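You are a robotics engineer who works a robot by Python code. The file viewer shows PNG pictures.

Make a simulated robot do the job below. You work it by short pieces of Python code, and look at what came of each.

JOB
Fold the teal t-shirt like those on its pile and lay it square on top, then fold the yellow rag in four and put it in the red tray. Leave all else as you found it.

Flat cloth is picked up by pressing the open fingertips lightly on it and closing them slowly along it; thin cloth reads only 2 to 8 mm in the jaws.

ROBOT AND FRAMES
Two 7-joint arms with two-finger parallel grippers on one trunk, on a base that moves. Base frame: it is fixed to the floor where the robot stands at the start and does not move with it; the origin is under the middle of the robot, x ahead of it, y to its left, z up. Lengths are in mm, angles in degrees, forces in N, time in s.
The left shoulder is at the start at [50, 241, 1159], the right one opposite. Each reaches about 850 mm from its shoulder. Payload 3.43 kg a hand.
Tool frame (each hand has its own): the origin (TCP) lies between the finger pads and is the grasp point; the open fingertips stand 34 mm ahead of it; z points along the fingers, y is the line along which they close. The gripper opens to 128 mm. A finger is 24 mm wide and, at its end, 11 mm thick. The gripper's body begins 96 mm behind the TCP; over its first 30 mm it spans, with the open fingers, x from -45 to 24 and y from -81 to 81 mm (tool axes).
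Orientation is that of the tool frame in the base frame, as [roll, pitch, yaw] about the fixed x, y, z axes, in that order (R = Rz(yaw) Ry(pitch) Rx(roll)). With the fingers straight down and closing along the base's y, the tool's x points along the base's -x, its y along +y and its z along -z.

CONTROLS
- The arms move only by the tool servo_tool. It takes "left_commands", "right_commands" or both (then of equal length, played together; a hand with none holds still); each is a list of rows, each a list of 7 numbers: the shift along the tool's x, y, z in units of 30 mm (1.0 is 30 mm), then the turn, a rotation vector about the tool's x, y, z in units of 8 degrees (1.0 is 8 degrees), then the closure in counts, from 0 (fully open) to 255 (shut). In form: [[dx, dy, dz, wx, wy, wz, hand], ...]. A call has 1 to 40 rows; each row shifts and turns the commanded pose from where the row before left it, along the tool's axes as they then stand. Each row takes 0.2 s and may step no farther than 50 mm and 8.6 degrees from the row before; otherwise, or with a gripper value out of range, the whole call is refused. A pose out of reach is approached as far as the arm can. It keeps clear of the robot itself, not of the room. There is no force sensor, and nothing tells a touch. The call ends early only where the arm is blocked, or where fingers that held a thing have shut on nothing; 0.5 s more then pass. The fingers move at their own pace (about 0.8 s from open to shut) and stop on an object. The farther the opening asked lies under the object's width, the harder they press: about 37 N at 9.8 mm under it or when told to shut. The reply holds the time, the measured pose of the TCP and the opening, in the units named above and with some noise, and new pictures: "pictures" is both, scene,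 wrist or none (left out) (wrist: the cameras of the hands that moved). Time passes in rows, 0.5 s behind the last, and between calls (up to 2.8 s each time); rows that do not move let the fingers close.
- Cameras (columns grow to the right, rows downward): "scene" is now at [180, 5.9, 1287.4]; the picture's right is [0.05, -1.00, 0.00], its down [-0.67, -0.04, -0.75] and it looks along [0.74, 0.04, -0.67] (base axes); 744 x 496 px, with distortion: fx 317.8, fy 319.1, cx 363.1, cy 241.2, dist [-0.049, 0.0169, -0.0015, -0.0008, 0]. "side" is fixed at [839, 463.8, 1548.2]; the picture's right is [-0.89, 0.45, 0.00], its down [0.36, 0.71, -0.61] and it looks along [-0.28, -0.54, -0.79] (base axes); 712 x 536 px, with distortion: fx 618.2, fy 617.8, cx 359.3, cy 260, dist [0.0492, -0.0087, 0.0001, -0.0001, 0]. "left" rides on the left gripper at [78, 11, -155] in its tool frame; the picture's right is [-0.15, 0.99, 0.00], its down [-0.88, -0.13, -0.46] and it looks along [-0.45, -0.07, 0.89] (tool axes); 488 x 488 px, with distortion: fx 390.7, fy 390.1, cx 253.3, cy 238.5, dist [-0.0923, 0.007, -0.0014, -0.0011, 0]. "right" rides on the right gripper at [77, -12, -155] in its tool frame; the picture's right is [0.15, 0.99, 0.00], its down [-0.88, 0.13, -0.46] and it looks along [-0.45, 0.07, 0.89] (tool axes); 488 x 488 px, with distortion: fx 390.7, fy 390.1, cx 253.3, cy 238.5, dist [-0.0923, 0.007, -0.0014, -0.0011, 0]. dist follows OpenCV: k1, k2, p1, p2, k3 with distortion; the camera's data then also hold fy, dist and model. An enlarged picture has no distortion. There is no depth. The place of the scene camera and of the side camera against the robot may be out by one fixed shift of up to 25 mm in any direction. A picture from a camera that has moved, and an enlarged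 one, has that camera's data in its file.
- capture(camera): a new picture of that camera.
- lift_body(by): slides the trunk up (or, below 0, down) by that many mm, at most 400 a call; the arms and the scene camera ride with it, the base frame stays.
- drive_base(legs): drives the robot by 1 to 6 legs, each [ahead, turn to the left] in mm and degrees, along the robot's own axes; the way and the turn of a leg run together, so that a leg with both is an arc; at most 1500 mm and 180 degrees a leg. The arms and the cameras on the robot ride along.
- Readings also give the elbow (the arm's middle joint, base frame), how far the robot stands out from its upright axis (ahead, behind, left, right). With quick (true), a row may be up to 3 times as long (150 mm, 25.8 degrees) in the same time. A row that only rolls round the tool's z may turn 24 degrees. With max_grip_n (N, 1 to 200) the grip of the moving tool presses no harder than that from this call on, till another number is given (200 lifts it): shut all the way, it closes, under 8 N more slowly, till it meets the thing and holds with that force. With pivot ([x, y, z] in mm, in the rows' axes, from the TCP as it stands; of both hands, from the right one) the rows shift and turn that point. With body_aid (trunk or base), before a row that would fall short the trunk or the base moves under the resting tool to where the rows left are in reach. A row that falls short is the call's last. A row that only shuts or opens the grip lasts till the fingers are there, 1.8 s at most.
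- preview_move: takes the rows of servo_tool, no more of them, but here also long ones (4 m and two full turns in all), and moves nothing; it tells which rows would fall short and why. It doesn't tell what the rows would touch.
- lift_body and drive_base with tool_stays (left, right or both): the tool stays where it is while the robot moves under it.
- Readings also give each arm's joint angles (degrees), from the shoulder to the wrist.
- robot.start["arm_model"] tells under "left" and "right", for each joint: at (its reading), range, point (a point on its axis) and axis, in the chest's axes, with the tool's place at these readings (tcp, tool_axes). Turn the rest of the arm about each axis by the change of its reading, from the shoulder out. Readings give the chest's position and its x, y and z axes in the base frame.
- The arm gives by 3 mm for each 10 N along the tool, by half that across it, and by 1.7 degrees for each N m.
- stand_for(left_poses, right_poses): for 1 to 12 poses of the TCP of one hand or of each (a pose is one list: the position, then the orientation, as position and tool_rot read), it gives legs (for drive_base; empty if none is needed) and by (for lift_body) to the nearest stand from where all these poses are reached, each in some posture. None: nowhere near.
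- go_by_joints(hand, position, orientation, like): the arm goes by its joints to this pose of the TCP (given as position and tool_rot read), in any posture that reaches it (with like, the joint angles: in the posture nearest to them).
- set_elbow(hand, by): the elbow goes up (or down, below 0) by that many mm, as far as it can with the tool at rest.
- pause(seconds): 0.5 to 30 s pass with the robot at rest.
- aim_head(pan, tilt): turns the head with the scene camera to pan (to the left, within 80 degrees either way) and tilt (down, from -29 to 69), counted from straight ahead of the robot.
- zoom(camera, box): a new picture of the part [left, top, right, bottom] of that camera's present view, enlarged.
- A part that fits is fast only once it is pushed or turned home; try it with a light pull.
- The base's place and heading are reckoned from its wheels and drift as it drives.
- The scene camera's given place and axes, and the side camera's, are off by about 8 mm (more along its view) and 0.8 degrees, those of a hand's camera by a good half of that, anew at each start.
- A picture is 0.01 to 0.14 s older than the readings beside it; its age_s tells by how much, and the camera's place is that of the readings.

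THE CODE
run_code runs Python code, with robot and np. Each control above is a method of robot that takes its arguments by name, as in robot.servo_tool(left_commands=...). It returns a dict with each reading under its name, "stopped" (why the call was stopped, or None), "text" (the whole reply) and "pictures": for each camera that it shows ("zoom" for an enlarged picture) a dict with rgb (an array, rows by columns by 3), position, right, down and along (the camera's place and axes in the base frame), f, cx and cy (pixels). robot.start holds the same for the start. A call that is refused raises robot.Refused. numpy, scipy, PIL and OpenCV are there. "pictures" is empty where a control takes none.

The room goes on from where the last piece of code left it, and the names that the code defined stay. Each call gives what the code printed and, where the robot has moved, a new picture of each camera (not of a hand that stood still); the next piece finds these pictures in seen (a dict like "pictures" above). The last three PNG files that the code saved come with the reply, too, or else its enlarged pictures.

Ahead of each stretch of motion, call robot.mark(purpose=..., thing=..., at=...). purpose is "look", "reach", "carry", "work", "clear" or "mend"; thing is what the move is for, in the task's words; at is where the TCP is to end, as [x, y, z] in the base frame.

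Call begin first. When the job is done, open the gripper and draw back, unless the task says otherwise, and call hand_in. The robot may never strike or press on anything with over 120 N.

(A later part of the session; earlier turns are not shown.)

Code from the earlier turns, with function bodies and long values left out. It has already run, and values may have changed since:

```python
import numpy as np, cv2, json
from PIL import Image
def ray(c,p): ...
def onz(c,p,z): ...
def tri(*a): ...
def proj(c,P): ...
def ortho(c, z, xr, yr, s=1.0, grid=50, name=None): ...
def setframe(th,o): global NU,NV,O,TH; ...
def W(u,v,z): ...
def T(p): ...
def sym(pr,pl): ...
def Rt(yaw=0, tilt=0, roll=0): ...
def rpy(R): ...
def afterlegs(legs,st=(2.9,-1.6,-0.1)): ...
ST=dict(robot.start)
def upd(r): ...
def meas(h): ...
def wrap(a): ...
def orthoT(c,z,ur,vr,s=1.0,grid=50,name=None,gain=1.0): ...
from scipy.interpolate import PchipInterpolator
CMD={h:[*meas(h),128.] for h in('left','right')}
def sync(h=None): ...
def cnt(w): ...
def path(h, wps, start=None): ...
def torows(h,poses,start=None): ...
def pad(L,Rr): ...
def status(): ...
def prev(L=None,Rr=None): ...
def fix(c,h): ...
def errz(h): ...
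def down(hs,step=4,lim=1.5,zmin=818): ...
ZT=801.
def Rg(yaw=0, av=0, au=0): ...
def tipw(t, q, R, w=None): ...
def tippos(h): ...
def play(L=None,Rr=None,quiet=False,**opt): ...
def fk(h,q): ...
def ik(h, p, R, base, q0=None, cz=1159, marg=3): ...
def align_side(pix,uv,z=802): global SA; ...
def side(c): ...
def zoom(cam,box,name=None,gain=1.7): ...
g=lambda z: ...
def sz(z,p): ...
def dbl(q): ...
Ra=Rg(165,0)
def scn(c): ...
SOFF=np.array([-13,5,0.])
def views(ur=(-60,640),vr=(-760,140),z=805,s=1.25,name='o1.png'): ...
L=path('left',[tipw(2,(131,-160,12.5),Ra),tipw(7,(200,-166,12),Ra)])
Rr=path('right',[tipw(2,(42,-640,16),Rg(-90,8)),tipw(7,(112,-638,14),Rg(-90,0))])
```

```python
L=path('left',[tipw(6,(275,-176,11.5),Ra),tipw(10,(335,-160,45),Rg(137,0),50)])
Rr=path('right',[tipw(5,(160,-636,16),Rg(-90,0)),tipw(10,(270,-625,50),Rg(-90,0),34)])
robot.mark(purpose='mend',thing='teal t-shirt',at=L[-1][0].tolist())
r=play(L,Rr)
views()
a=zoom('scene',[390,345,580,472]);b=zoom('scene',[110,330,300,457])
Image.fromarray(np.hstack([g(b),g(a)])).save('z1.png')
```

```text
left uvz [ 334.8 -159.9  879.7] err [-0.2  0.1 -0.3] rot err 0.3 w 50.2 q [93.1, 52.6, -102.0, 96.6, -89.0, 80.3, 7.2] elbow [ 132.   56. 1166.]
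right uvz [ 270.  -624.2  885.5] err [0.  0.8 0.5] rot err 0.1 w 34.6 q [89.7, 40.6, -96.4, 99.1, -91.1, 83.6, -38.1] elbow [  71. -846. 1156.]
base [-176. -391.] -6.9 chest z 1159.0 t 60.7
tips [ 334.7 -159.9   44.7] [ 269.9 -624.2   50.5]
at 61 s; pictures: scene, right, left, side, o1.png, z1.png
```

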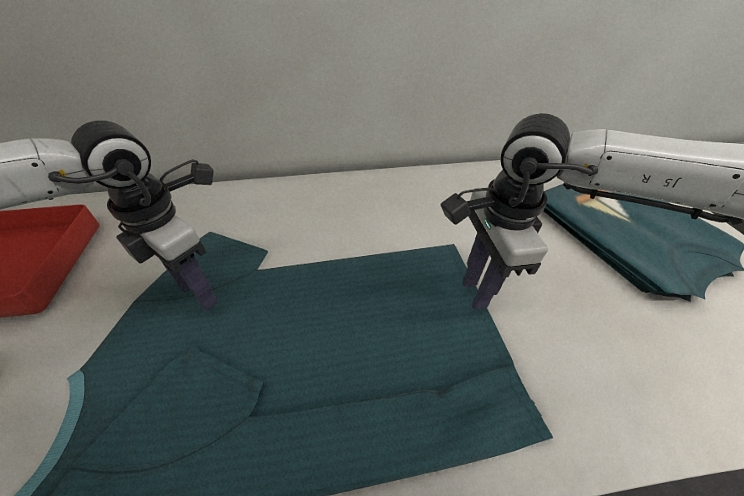

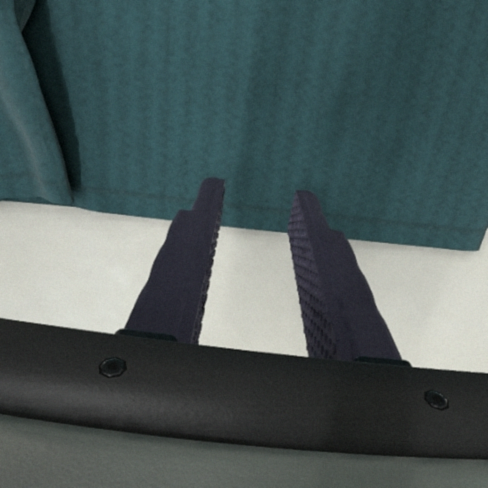

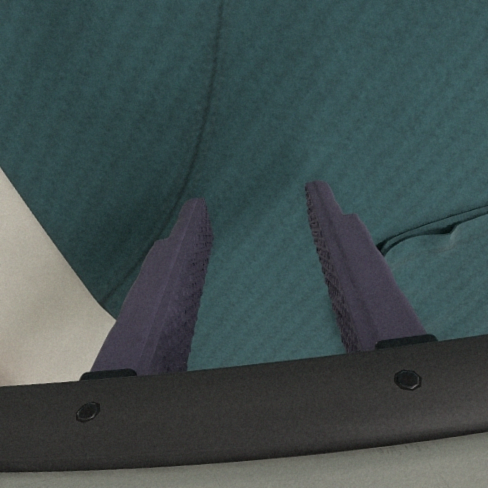

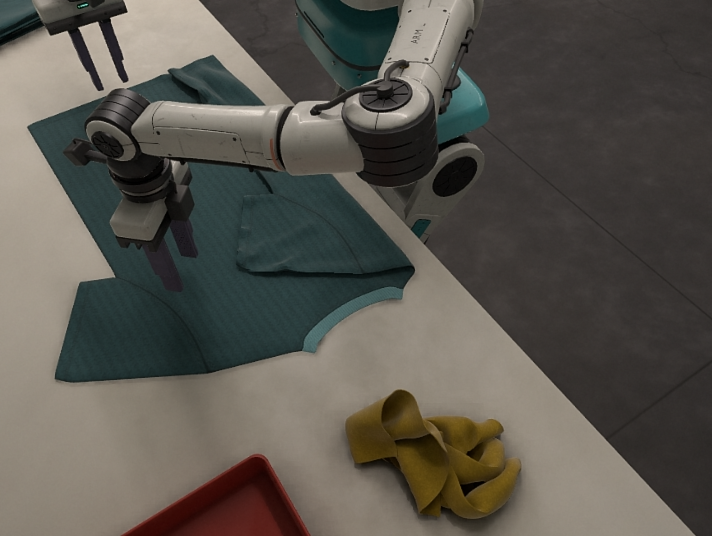

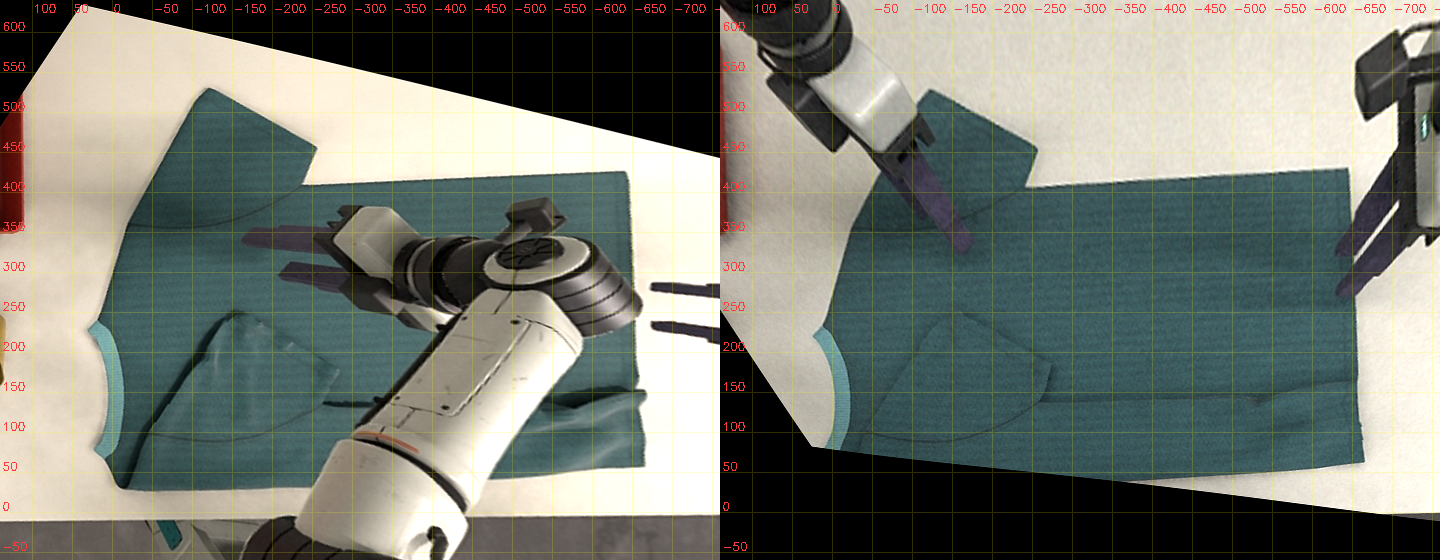

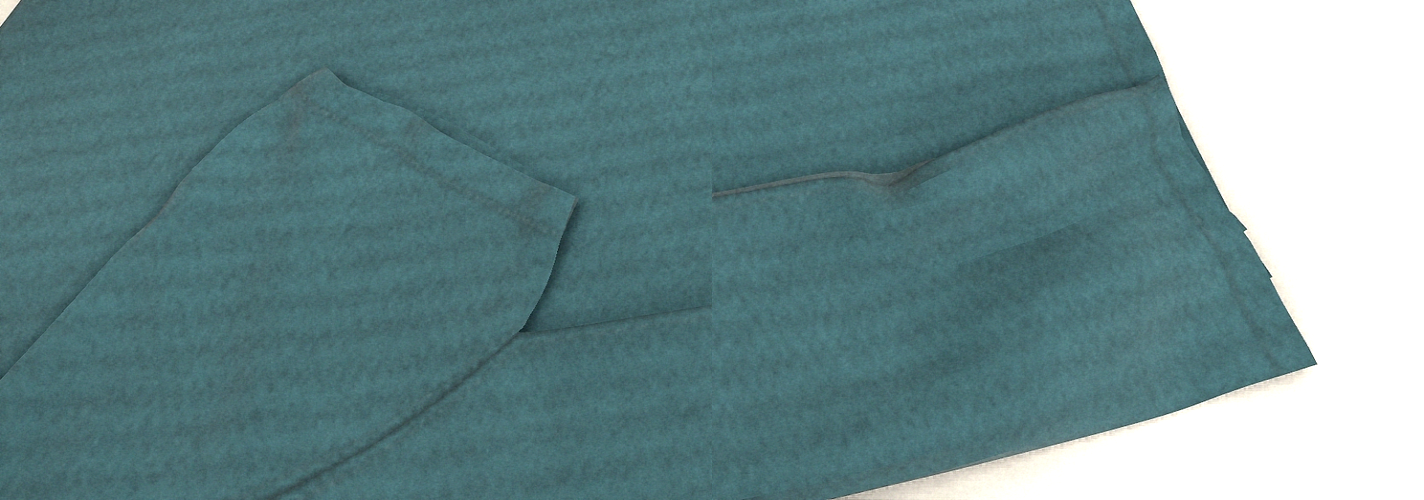

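```python
RL=Rg(92.7);RR=Rg(-87.3)
L=path('left',[tipw(7,(499,-123,22),RL,36)]);Rr=path('right',[tipw(7,(403,-620,22),RR,36)])
L2=path('left',[tipw(2,(499,-123,-1),RL,36)],start=L[-1]);R2=path('right',[tipw(2,(403,-620,-1),RR,36)],start=Rr[-1])
prev(L+L2,Rr+R2)
```

```text
left_commands 9 max step 36.1 6.3
right_commands 9 max step 28.9 0.4
every row is in reach
at 61 s; pictures: scene, side
```

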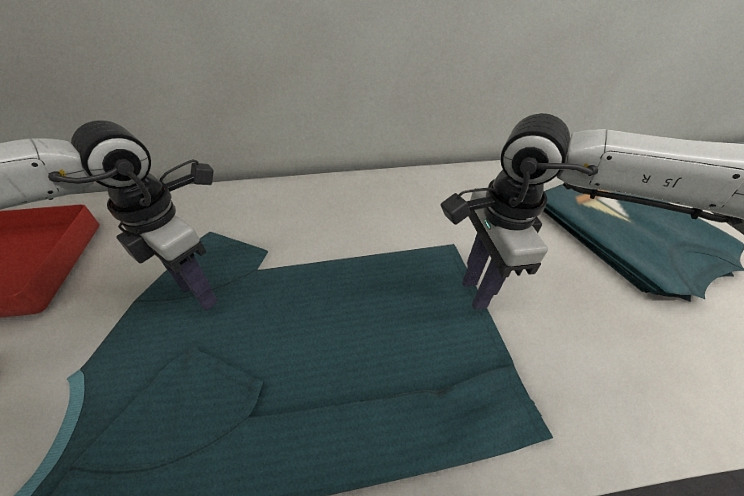

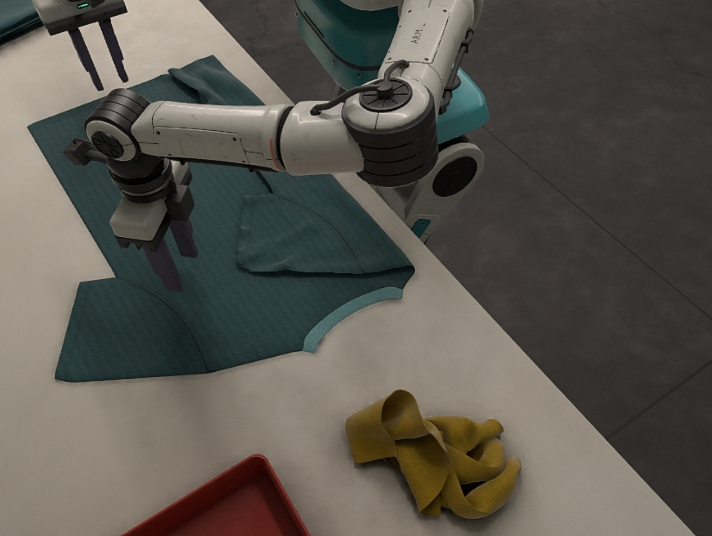

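```python
robot.mark(purpose='reach',thing='teal t-shirt',at=L2[-1][0].tolist())
r=play(L,Rr)
def handview(hs=('left','right'),z=803,half=110,name='o2.png',gain=1.3):
    ims=[]
    for h in hs:
        c=fix(robot.capture(camera=h)['pictures'][h],h);t=tippos(h);u0,v0=round(t[0],-1),round(t[1],-1)
        im=orthoT(c,z,(u0-half,u0+half),(v0-half,v0+half),s=half/280,grid=20,gain=gain)
        p,R=meas(h);w=ST[h+'_gripper_width']/2
        for sg in(-1,1):
            q=np.array([T(p+R@np.array([x,sg*y,34])) for x,y in((-12,w),(12,w),(12,w+11),(-12,w+11))])
            cv2.polylines(im,[np.stack([(v0+half-q[:,1])*280/half,(u0+half-q[:,0])*280/half],1).astype(np.int32)],True,(255,0,0),1)
        ims.append(im[:560,:560])
    Image.fromarray(np.hstack(ims)).save(name)
handview()
```

```text
left uvz [ 499.1 -122.7  856.5] err [ 0.1  0.3 -0.5] rot err 0.4 w 35.2 q [86.0, 22.9, -99.2, 27.2, -81.9, 82.0, -76.8] elbow [ 205.  -85. 1133.]
right uvz [ 402.9 -619.6  856.8] err [-0.1  0.4 -0.2] rot err 0.3 w 34.6 q [85.6, 18.9, -94.9, 54.9, -89.8, 82.2, -63.2] elbow [ 133. -749. 1132.]
base [-176. -391.] -6.9 chest z 1156.4 t 62.9
tips [ 499.  -122.8   21.5] [ 403.  -619.5   21.8]
at 63 s; pictures: scene, right, left, side, o2.png
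```

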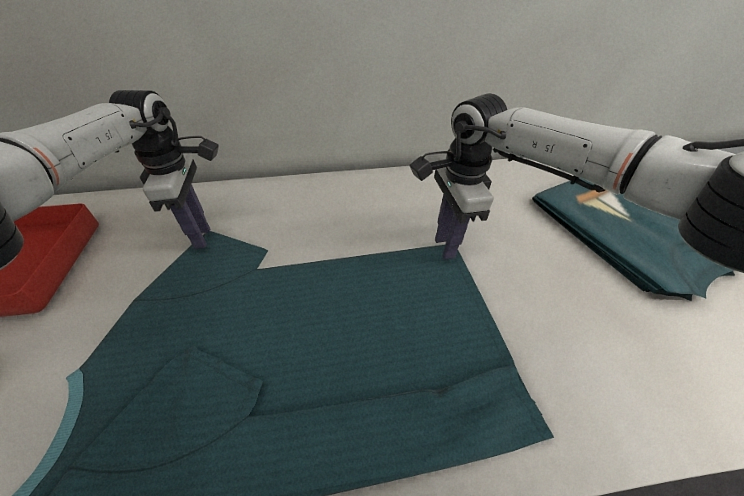

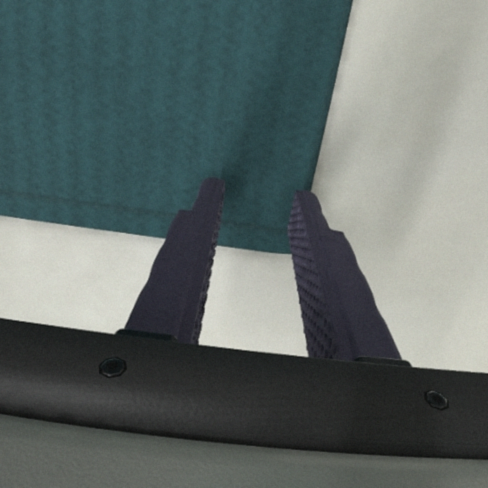

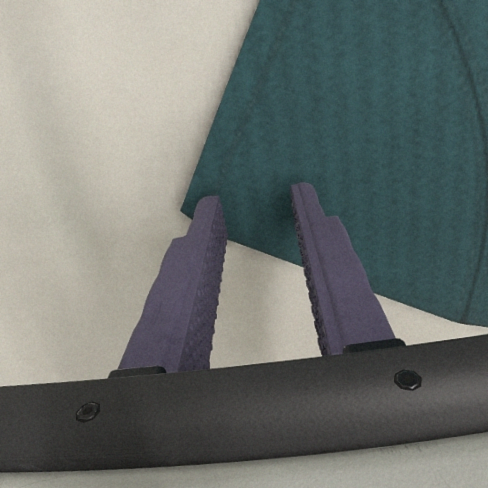

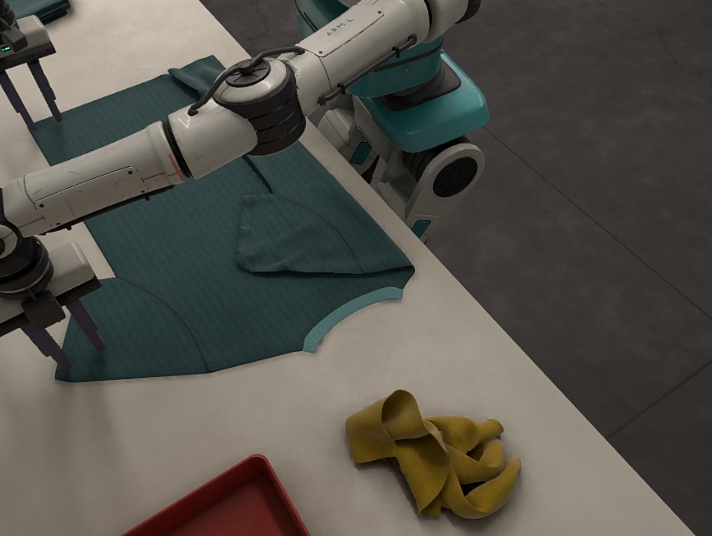

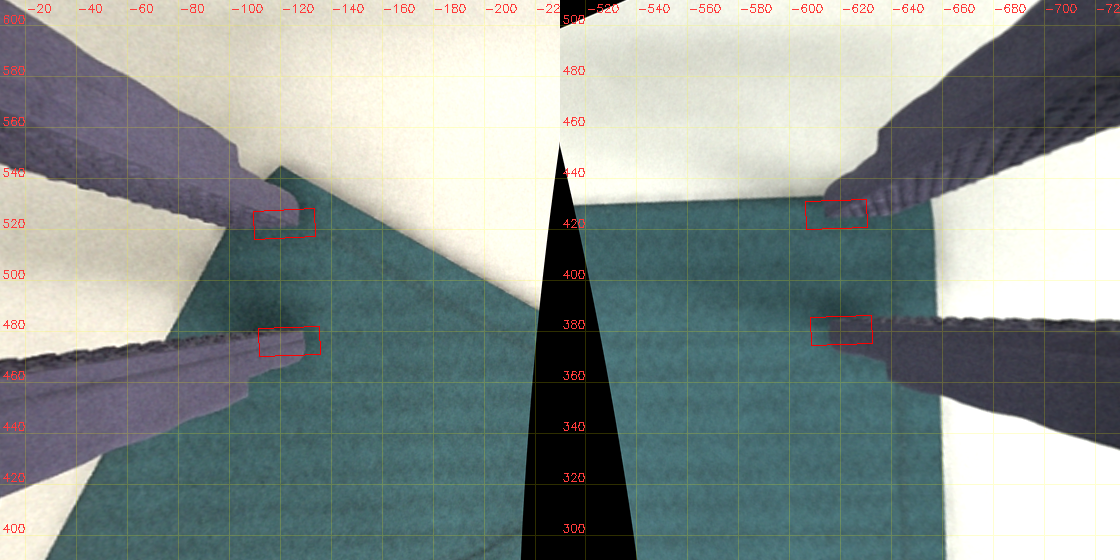

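```python
L=path('left',[tipw(2,(507,-123,6),RL,36),tipw(4,(507,-123,-1),RL,36)]);Rr=path('right',[tipw(2,(410,-635,6),RR,36),tipw(4,(410,-635,-1),RR,36)])
prev(L,Rr)
r=play(L,Rr)
def closing(h,du,dv,n=7,w0=None,lag=1):
    # close while the hand shifts, so that one finger stays put
    p,R,w=CMD[h];d=du*NU+dv*NV;out=[]
    for i in range(1,n+lag+2):
        out.append((p+d*np.clip((i-lag)/n,0,1)+np.array([0,0,0.02*(i%2)]),R,max(0,w*(1-i/n))))
    return out
robot.mark(purpose='work',thing='teal t-shirt',at=W(491,-123,836).tolist())
r=play(closing('left',-16,-0.7,n=6),closing('right',-16,-0.7,n=6))
```

```text
left_commands 4 max step 10.0 0.0
right_commands 4 max step 12.4 0.0
every row is in reach
left uvz [ 505.9 -123.   837. ] err [-1.1  0.   3. ] rot err 0.2 w 35.2 q [82.5, 13.7, -98.2, 8.5, -81.0, 81.4, -86.1] elbow [ 210. -135. 1114.]
right uvz [ 409.9 -635.3  836.7] err [-0.1 -0.3  2.7] rot err 0.3 w 34.6 q [83.5, 18.1, -95.1, 49.8, -90.1, 80.3, -67.3] elbow [ 133. -745. 1121.]
base [-176. -391.] -6.9 chest z 1156.7 t 63.9
tips [ 505.9 -123.1    2. ] [ 410.1 -635.3    1.7]
left uvz [ 492.2 -124.   837.2] err [ 1.2 -0.3  3.2] rot err 0.5 w 3.3 q [84.4, 25.4, -100.2, 32.8, -81.9, 78.6, -73.4] elbow [ 200.  -72. 1127.]
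right uvz [ 394.7 -635.4  836.7] err [0.7 0.3 2.7] rot err 0.4 w 7.2 q [84.0, 21.6, -96.4, 57.1, -90.0, 79.4, -63.5] elbow [ 126. -762. 1126.]
base [-176. -391.] -6.9 chest z 1158.7 t 66.1
tips [ 492.4 -124.2    2.2] [ 395.  -635.4    1.7]
at 66 s; pictures: scene, right, left, side
```

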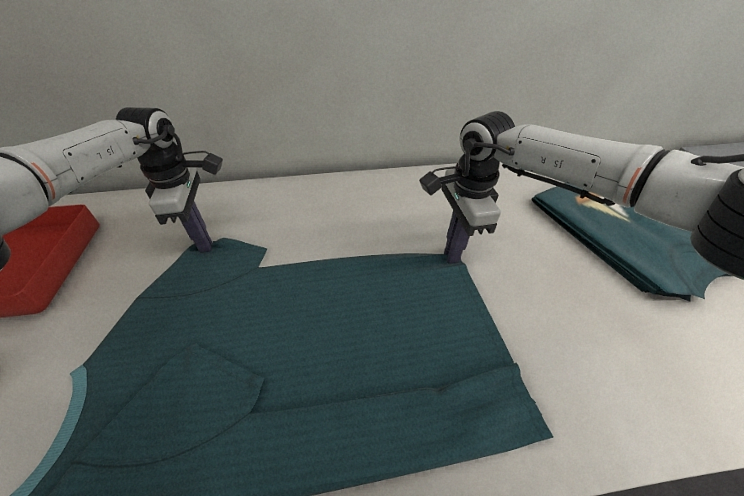

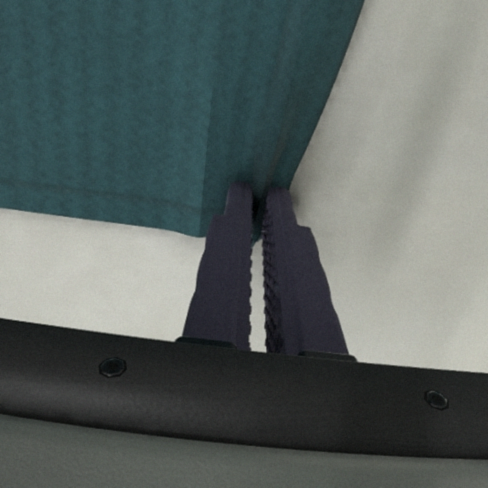

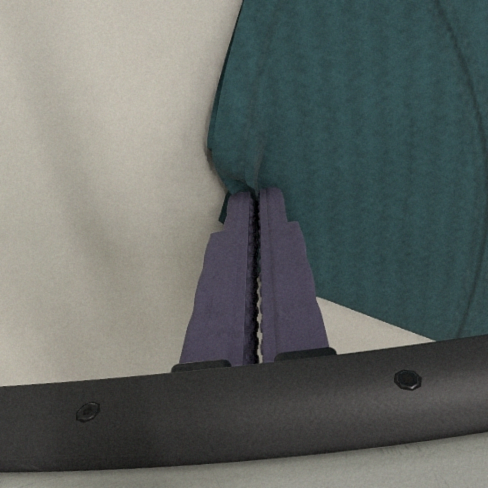

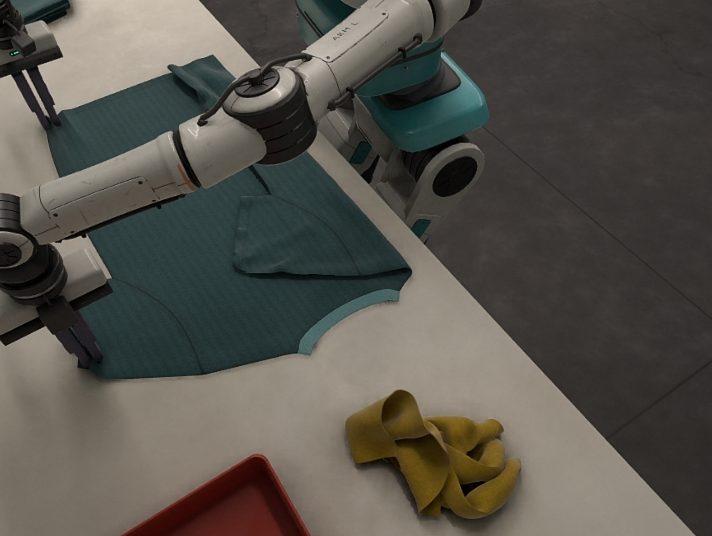

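```python
L=path('left',[tipw(4,(438,-126,122),Rg(92.7,-15)),tipw(8,(313,-132,176),Rg(92.7,-22)),tipw(12,(192,-137,128),Rg(92.7,-10)),tipw(15,(150,-139,34),Rg(92.7,-5))])
Rr=path('right',[tipw(4,(378,-636,42),Rg(-87.3,-12)),tipw(8,(336,-638,62),Rg(-87.3,-25)),tipw(12,(306,-640,48),Rg(-87.3,-36)),tipw(15,(294,-640,24),Rg(-87.3,-42))])
prev(L,Rr)
robot.mark(purpose='work',thing='teal t-shirt',at=L[-1][0].tolist())
r=play(L,Rr)
views()
```

```text
left_commands 15 max step 45.4 3.8
right_commands 15 max step 16.0 3.3
every row is in reach
left uvz [ 147.2 -138.9  868.4] err [ 0.1  0.1 -0.5] rot err 0.2 w 3.1 q [93.7, 78.9, -108.6, 143.0, -106.4, 78.8, -14.8] elbow [  16.  136. 1157.]
right uvz [ 270.7 -639.8  849.8] err [-0.5  0.2 -0.5] rot err 0.2 w 4.0 q [77.7, 57.1, -106.1, 129.1, -156.5, 64.7, -7.1] elbow [  -6. -902. 1114.]
base [-176. -391.] -6.9 chest z 1158.3 t 69.8
tips [ 150.1 -139.    33.5] [ 293.5 -639.8   23.5]
at 70 s; pictures: scene, right, left, side, o1.png
```

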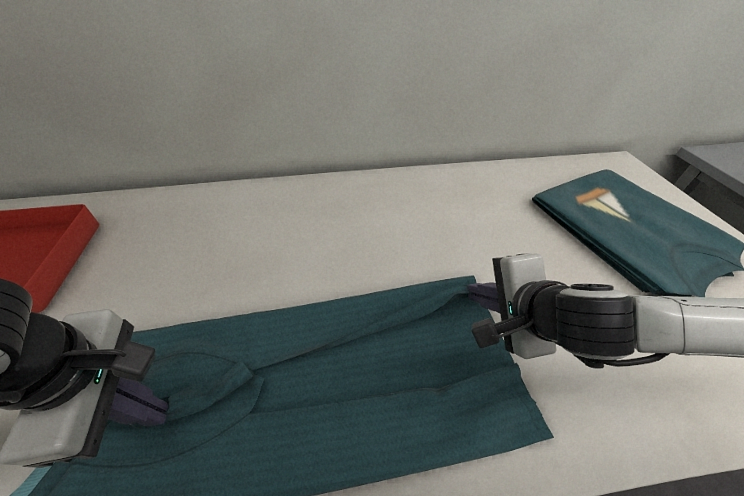

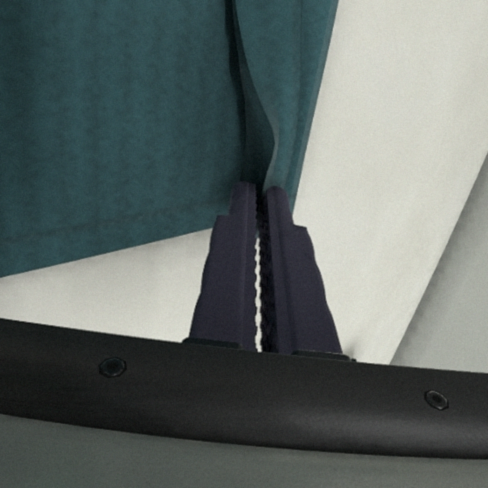

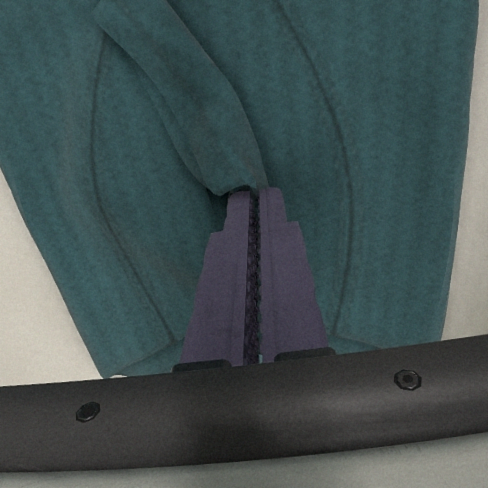

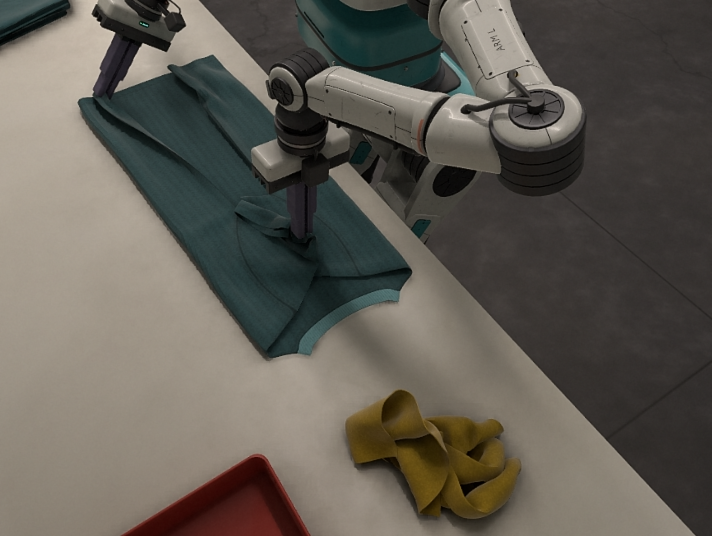

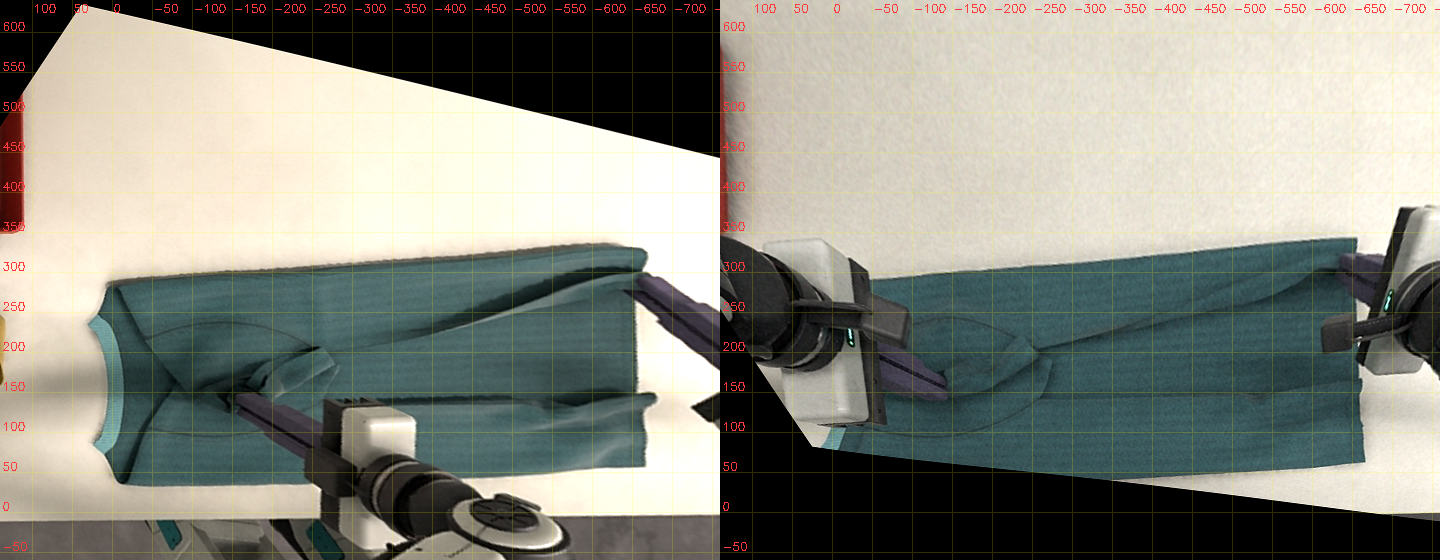

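```python
L=path('left',[tipw(2,(160,-139,24),Rg(92.7,0)),tipw(4,(160,-139,25),Rg(92.7,0),30),tipw(7,(168,-146,58),Rg(75,0),44),tipw(14,(208,-166,48),Rg(23,0),62)])
Rr=path('right',[tipw(2,(294,-640,20),Rg(-87.3,-38)),tipw(4,(293,-640,18),Rg(-87.3,-28),15),tipw(7,(272,-640,13),Rg(-87.3,-10)),tipw(11,(222,-642,12.5),Rg(-87.3,0)),tipw(14,(200,-625,50),Rg(-87.3,0),30)])
prev(L,Rr)
robot.mark(purpose='clear',thing='teal t-shirt',at=L[-1][0].tolist())
r=play(L,Rr)
views();handview(('left',),z=815)
```

```text
left_commands 14 max step 16.2 7.4
right_commands 14 max step 21.6 6.0
every row is in reach
left uvz [ 208.  -166.4  882.7] err [-0.  -0.4 -0.3] rot err 0.3 w 62.5 q [98.8, 64.8, -108.1, 126.8, -92.9, 79.9, -88.9] elbow [  81.  100. 1173.]
right uvz [ 199.9 -625.1  884.7] err [-0.1 -0.1 -0.3] rot err 0.1 w 30.2 q [92.3, 48.5, -99.6, 116.3, -92.2, 82.2, -31.6] elbow [  39. -875. 1162.]
base [-176. -391.] -6.9 chest z 1156.6 t 73.3
tips [ 207.9 -166.3   47.7] [ 199.9 -625.1   49.7]
at 73 s; pictures: scene, right, left, side, o1.png, o2.png
```

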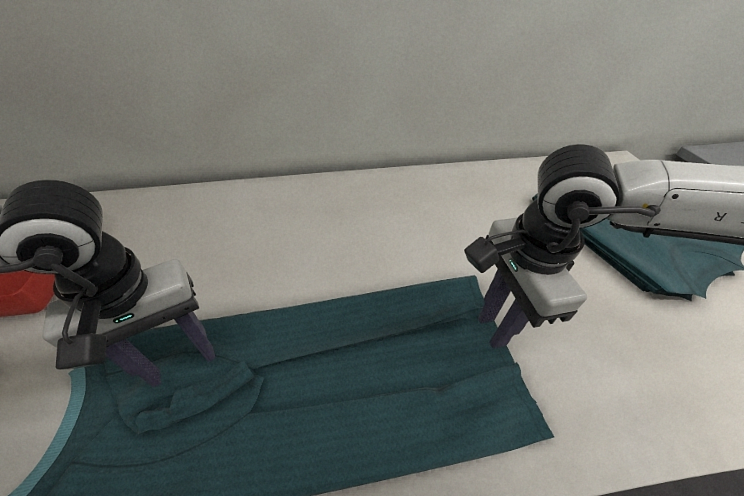

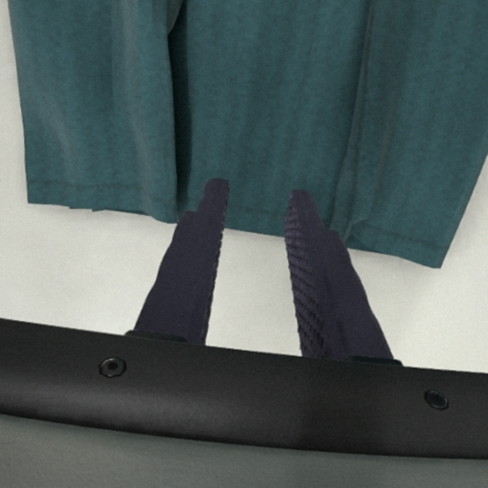

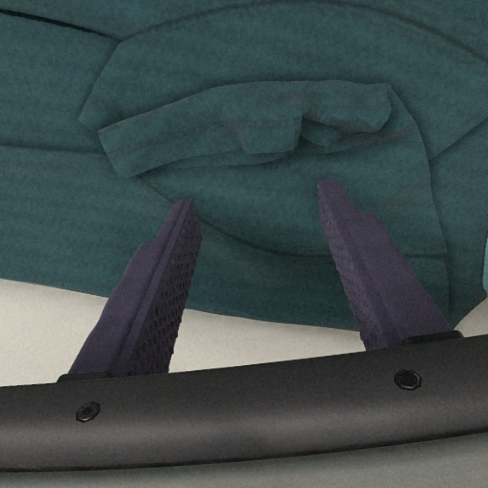

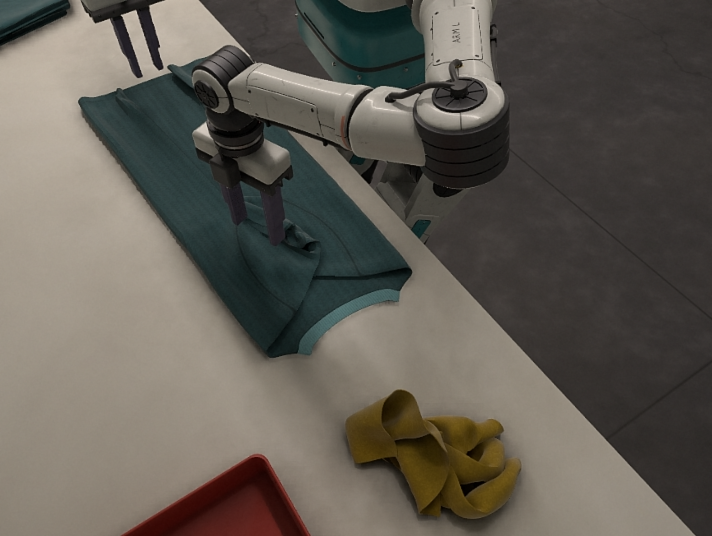

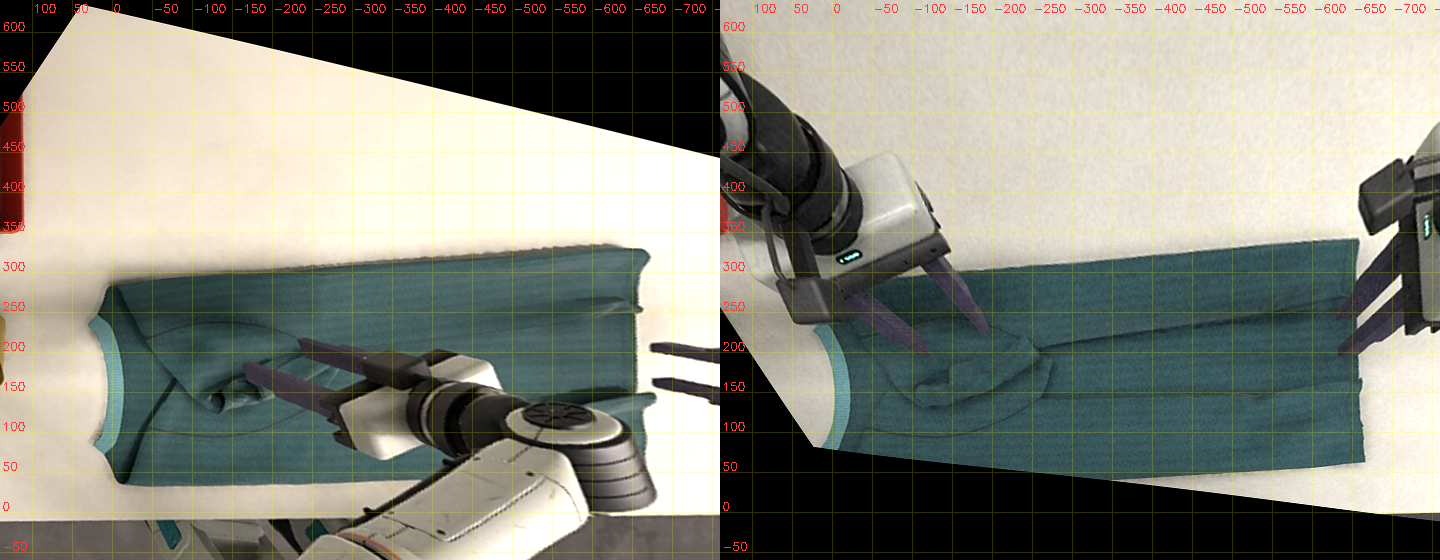

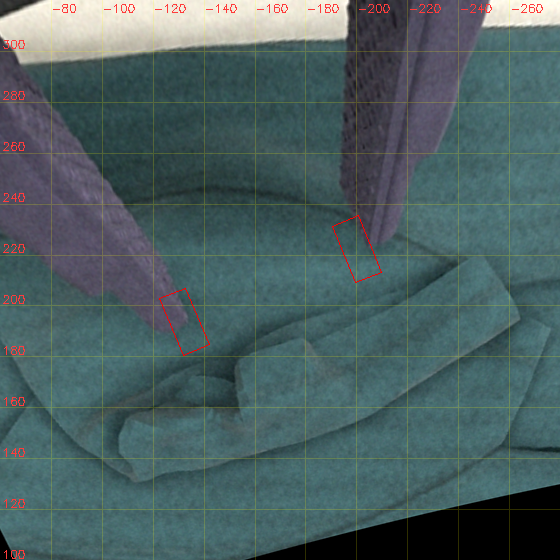

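```python
L=path('left',[tipw(3,(206,-155,18),Rt(23,0),78),tipw(7,(160,-172,18.5),Rt(23,-8)),tipw(12,(98,-195,19),Rt(23,-20)),tipw(15,(100,-185,55),Rt(23,-20))])
prev(L)
robot.mark(purpose='work',thing='teal t-shirt',at=L[11][0].tolist())
r=play(L)
views()
a=zoom('scene',[380,260,590,460]);b=zoom('side',[60,40,260,190])
Image.fromarray(np.hstack([g(b),g(a)])).save('z1.png')
```

```text
left_commands 15 max step 18.0 2.4
every row is in reach
left uvz [ 109.9 -180.3  888. ] err [-0.8  0.1  0.1] rot err 0.2 w 77.8 q [95.6, 70.7, -106.9, 131.8, -76.3, 80.5, -92.3] elbow [  56.  117. 1164.]
right uvz [ 200.  -625.4  884.7] err [-0.  -0.4 -0.3] rot err 0.1 w 30.2 q [92.2, 48.5, -99.7, 116.2, -92.2, 82.2, -31.7] elbow [  39. -875. 1163.]
base [-176. -391.] -6.9 chest z 1157.5 t 76.7
tips [  99.3 -184.8   55. ] [ 199.9 -625.4   49.7]
at 77 s; pictures: scene, left, side, o1.png, z1.png
```

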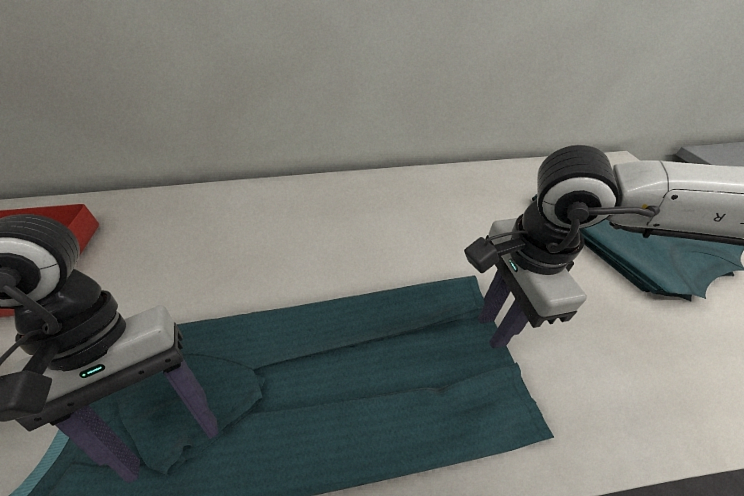

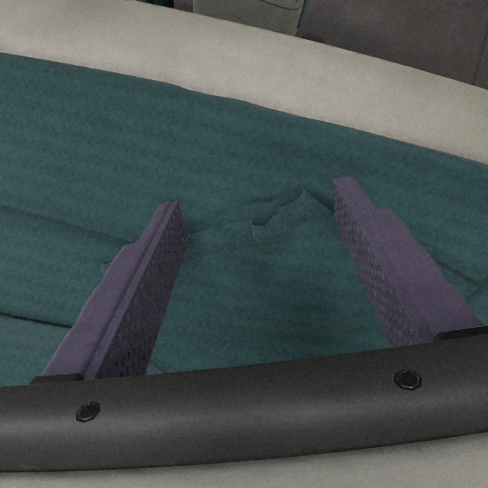

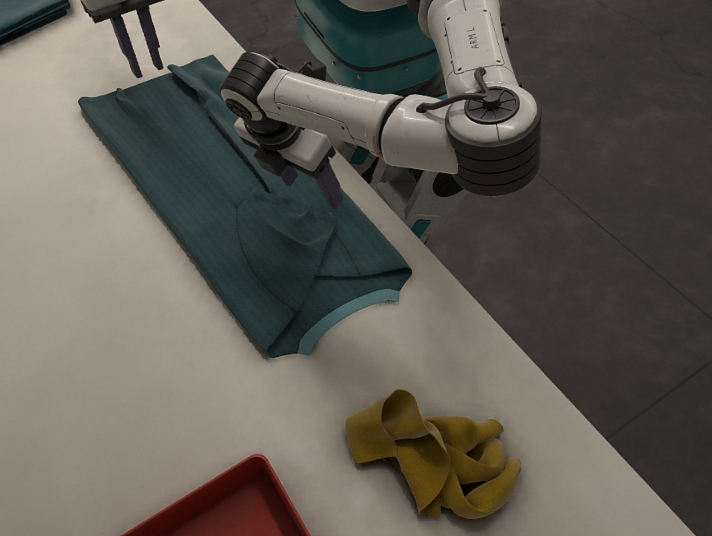

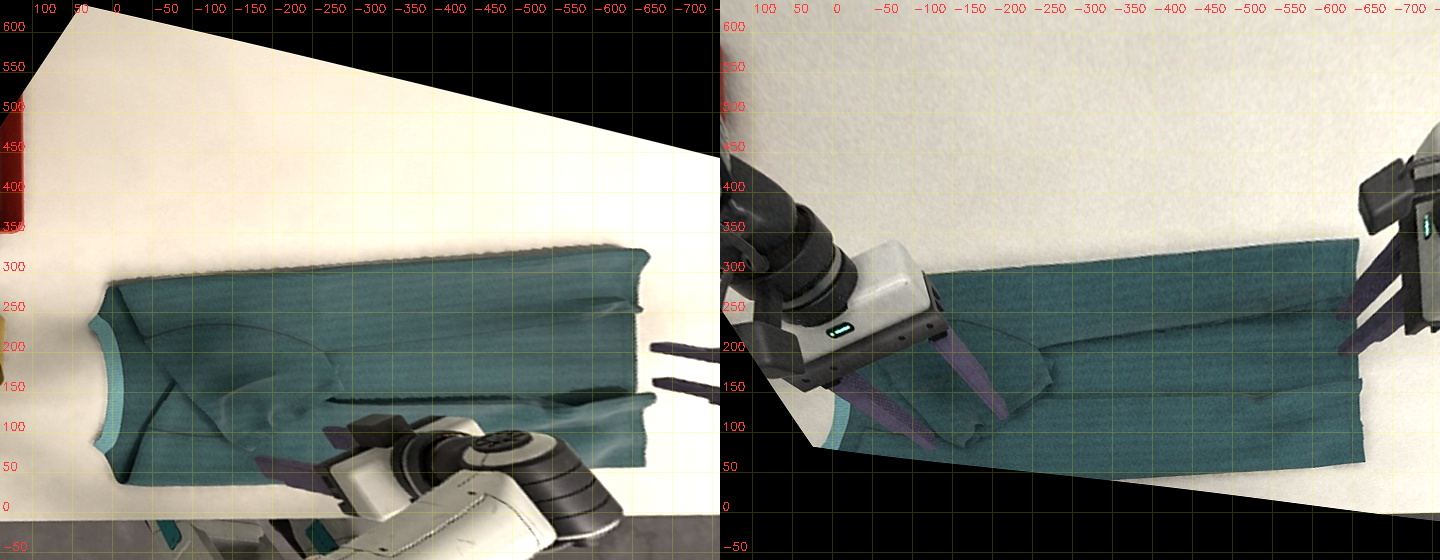

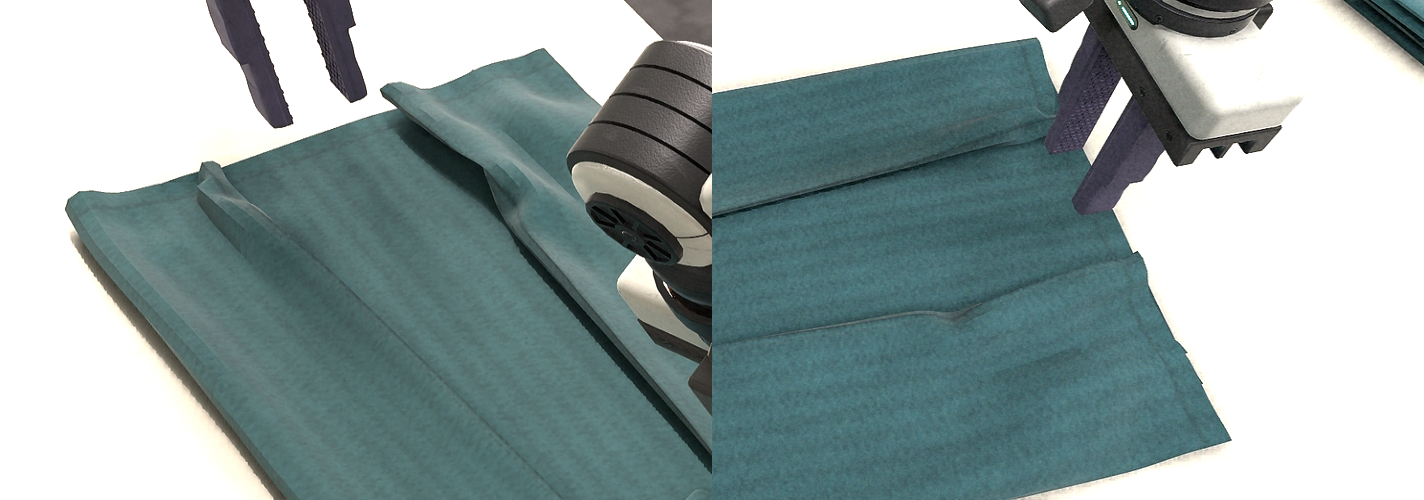

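```python
def rtip(M,phi,d,yaw0,tilt,h,w=None):
    a=np.radians(phi);R=Rt(phi+yaw0,tilt)
    return (W(M[0]+d*np.cos(a),M[1]+d*np.sin(a),ZT+h)-34*R[:,2],R,w)
M0=np.array([180.,-325]);PH0=93.4
def Mof(s):
    phi=PH0*(1-s);a=np.radians(phi)
    return np.array([PchipInterpolator([0,.2,.36,.52,.75,.9,1],[180,205,250,288,310,298,275])(s),-325-65*s]),phi
def turn(hl,hr,n=24):
    L=[];Rr=[]
    for i in range(1,n+1):
        x=i/n;s=0.5*x+0.5*(3*x*x-2*x**3);M,phi=Mof(s)
        L.append(rtip(M,phi,262,0,30,hl,128));Rr.append(rtip(M,phi,-235,-180,25,hr,128))
    return L,Rr
pl=rtip(M0,PH0,262,0,30,10,128);pr=rtip(M0,PH0,-235,-180,25,10,128)
print(T(pl[0]+34*pl[1][:,2]),T(pr[0]+34*pr[1][:,2]),pl[1][:,2],pr[1][:,2])
def wp(t,p,dz=0,w=None): return (t,tuple(T(p[0])+np.array([0,0,dz])),p[1],w if w is not None else p[2])
La=path('left',[wp(11,pl,30),wp(14,pl)]);Ra_=path('right',[wp(11,pr,30),wp(14,pr)])
Lt,Rt_=turn(8,7)
prev(La+Lt,Ra_+Rt_)
```

```text
[164.46173012 -63.46116508 811.        ] [ 193.93699779 -559.58635956  811.        ] [-0.08292897  0.49307483 -0.8660254 ] [ 0.0700946  -0.41676485 -0.90630779]
left_commands 38 max step 34.9 7.7
right_commands 38 max step 14.4 4.9
every row is in reach
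at 77 s; pictures: scene, side
```

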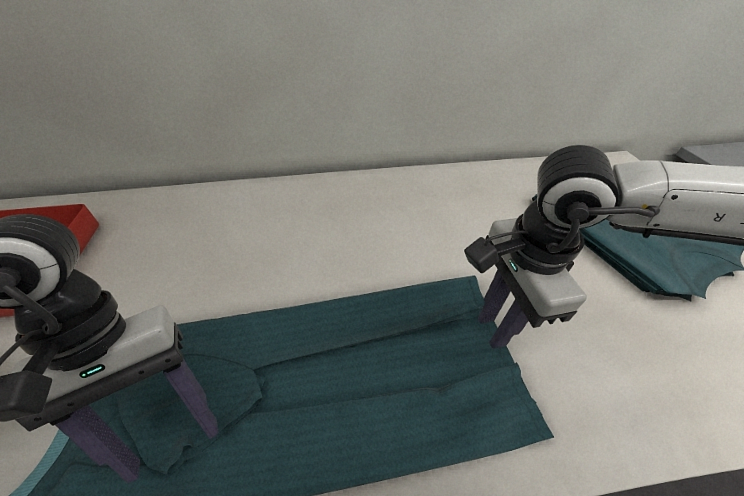

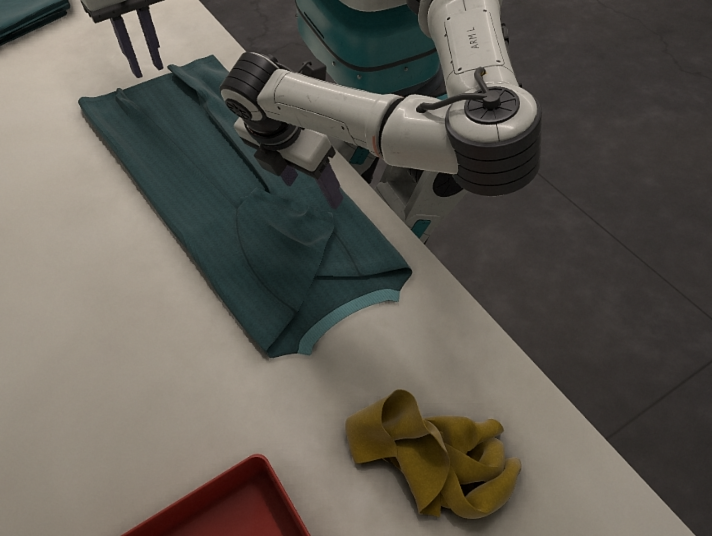

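```python
robot.mark(purpose='reach',thing='teal t-shirt',at=pl[0].tolist())
pl=rtip(M0,PH0,262,0,30,8,128);pr=rtip(M0,PH0,-235,-180,25,7,128)
La=path('left',[wp(11,pl,30),wp(14,pl)]);Ra_=path('right',[wp(11,pr,30),wp(14,pr)])
r=play(La,Ra_)
```

```text
left uvz [164.6 -80.5 839.5] err [-0.8 -0.1  1.1] rot err 0.3 w 128.0 q [92.2, 56.9, -118.4, 129.5, -109.1, 99.2, -4.3] elbow [ 114.   73. 1156.]
right uvz [ 193.1 -545.4  840. ] err [ 0.  -0.2  1.2] rot err 0.2 w 127.9 q [89.9, 14.5, -109.2, 104.9, -98.8, 96.1, -8.3] elbow [ 142. -726. 1151.]
base [-176. -391.] -6.9 chest z 1158.4 t 80.0
tips [163.7 -63.4   9.1] [ 193.9 -559.7    8.2]
at 80 s; pictures: scene, right, left, side
```

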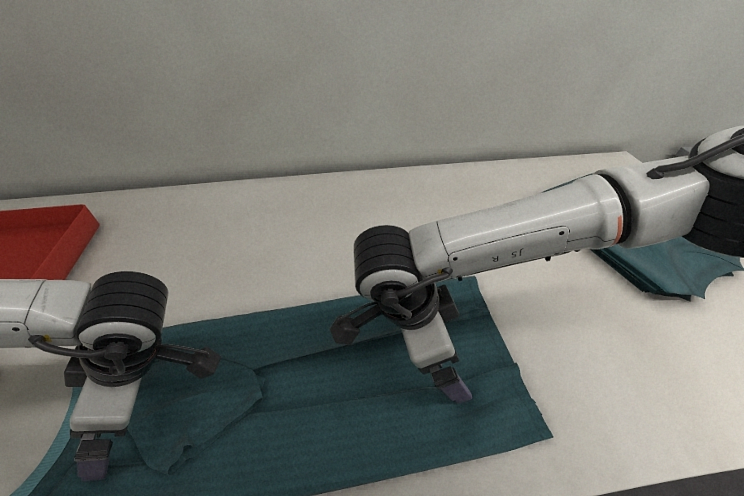

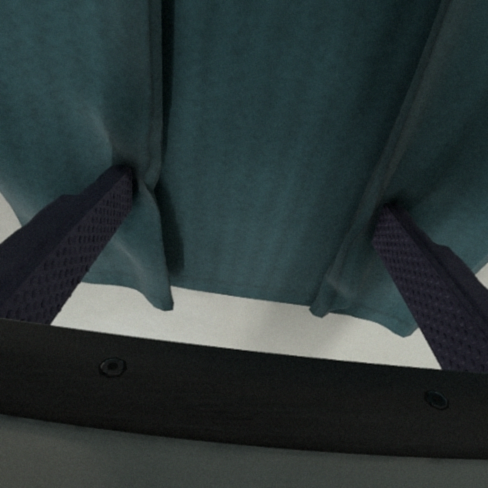

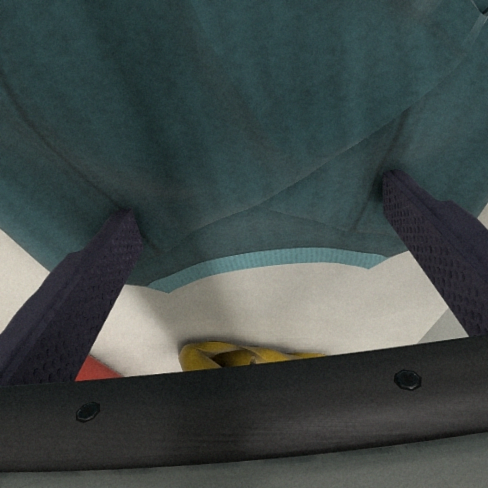

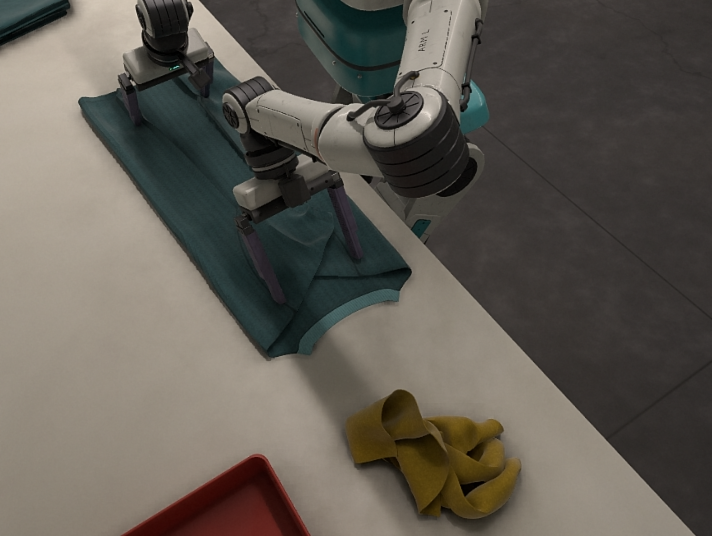

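```python
Lt,Rt_=turn(7.5,6.6)
robot.mark(purpose='work',thing='teal t-shirt',at=Lt[-1][0].tolist())
r=play(Lt[:11],Rt_[:11])
views(ur=(-100,700))
```

```text
left uvz [ 425.2 -161.7  840.3] err [-0.5  0.6  2.4] rot err 0.3 w 128.0 q [92.1, 33.2, -114.4, 85.4, -114.7, 79.3, -62.1] elbow [ 188.  -31. 1160.]
right uvz [ 136.  -527.1  840.1] err [-0.2 -0.2  1.7] rot err 0.2 w 128.0 q [85.1, 15.9, -104.0, 103.0, -85.8, 98.1, 29.7] elbow [ 138. -733. 1128.]
base [-176. -391.] -6.9 chest z 1158.5 t 82.7
tips [ 435.8 -148.3    9.9] [ 127.2 -538.5    8.3]
at 83 s; pictures: scene, right, left, side, o1.png
```

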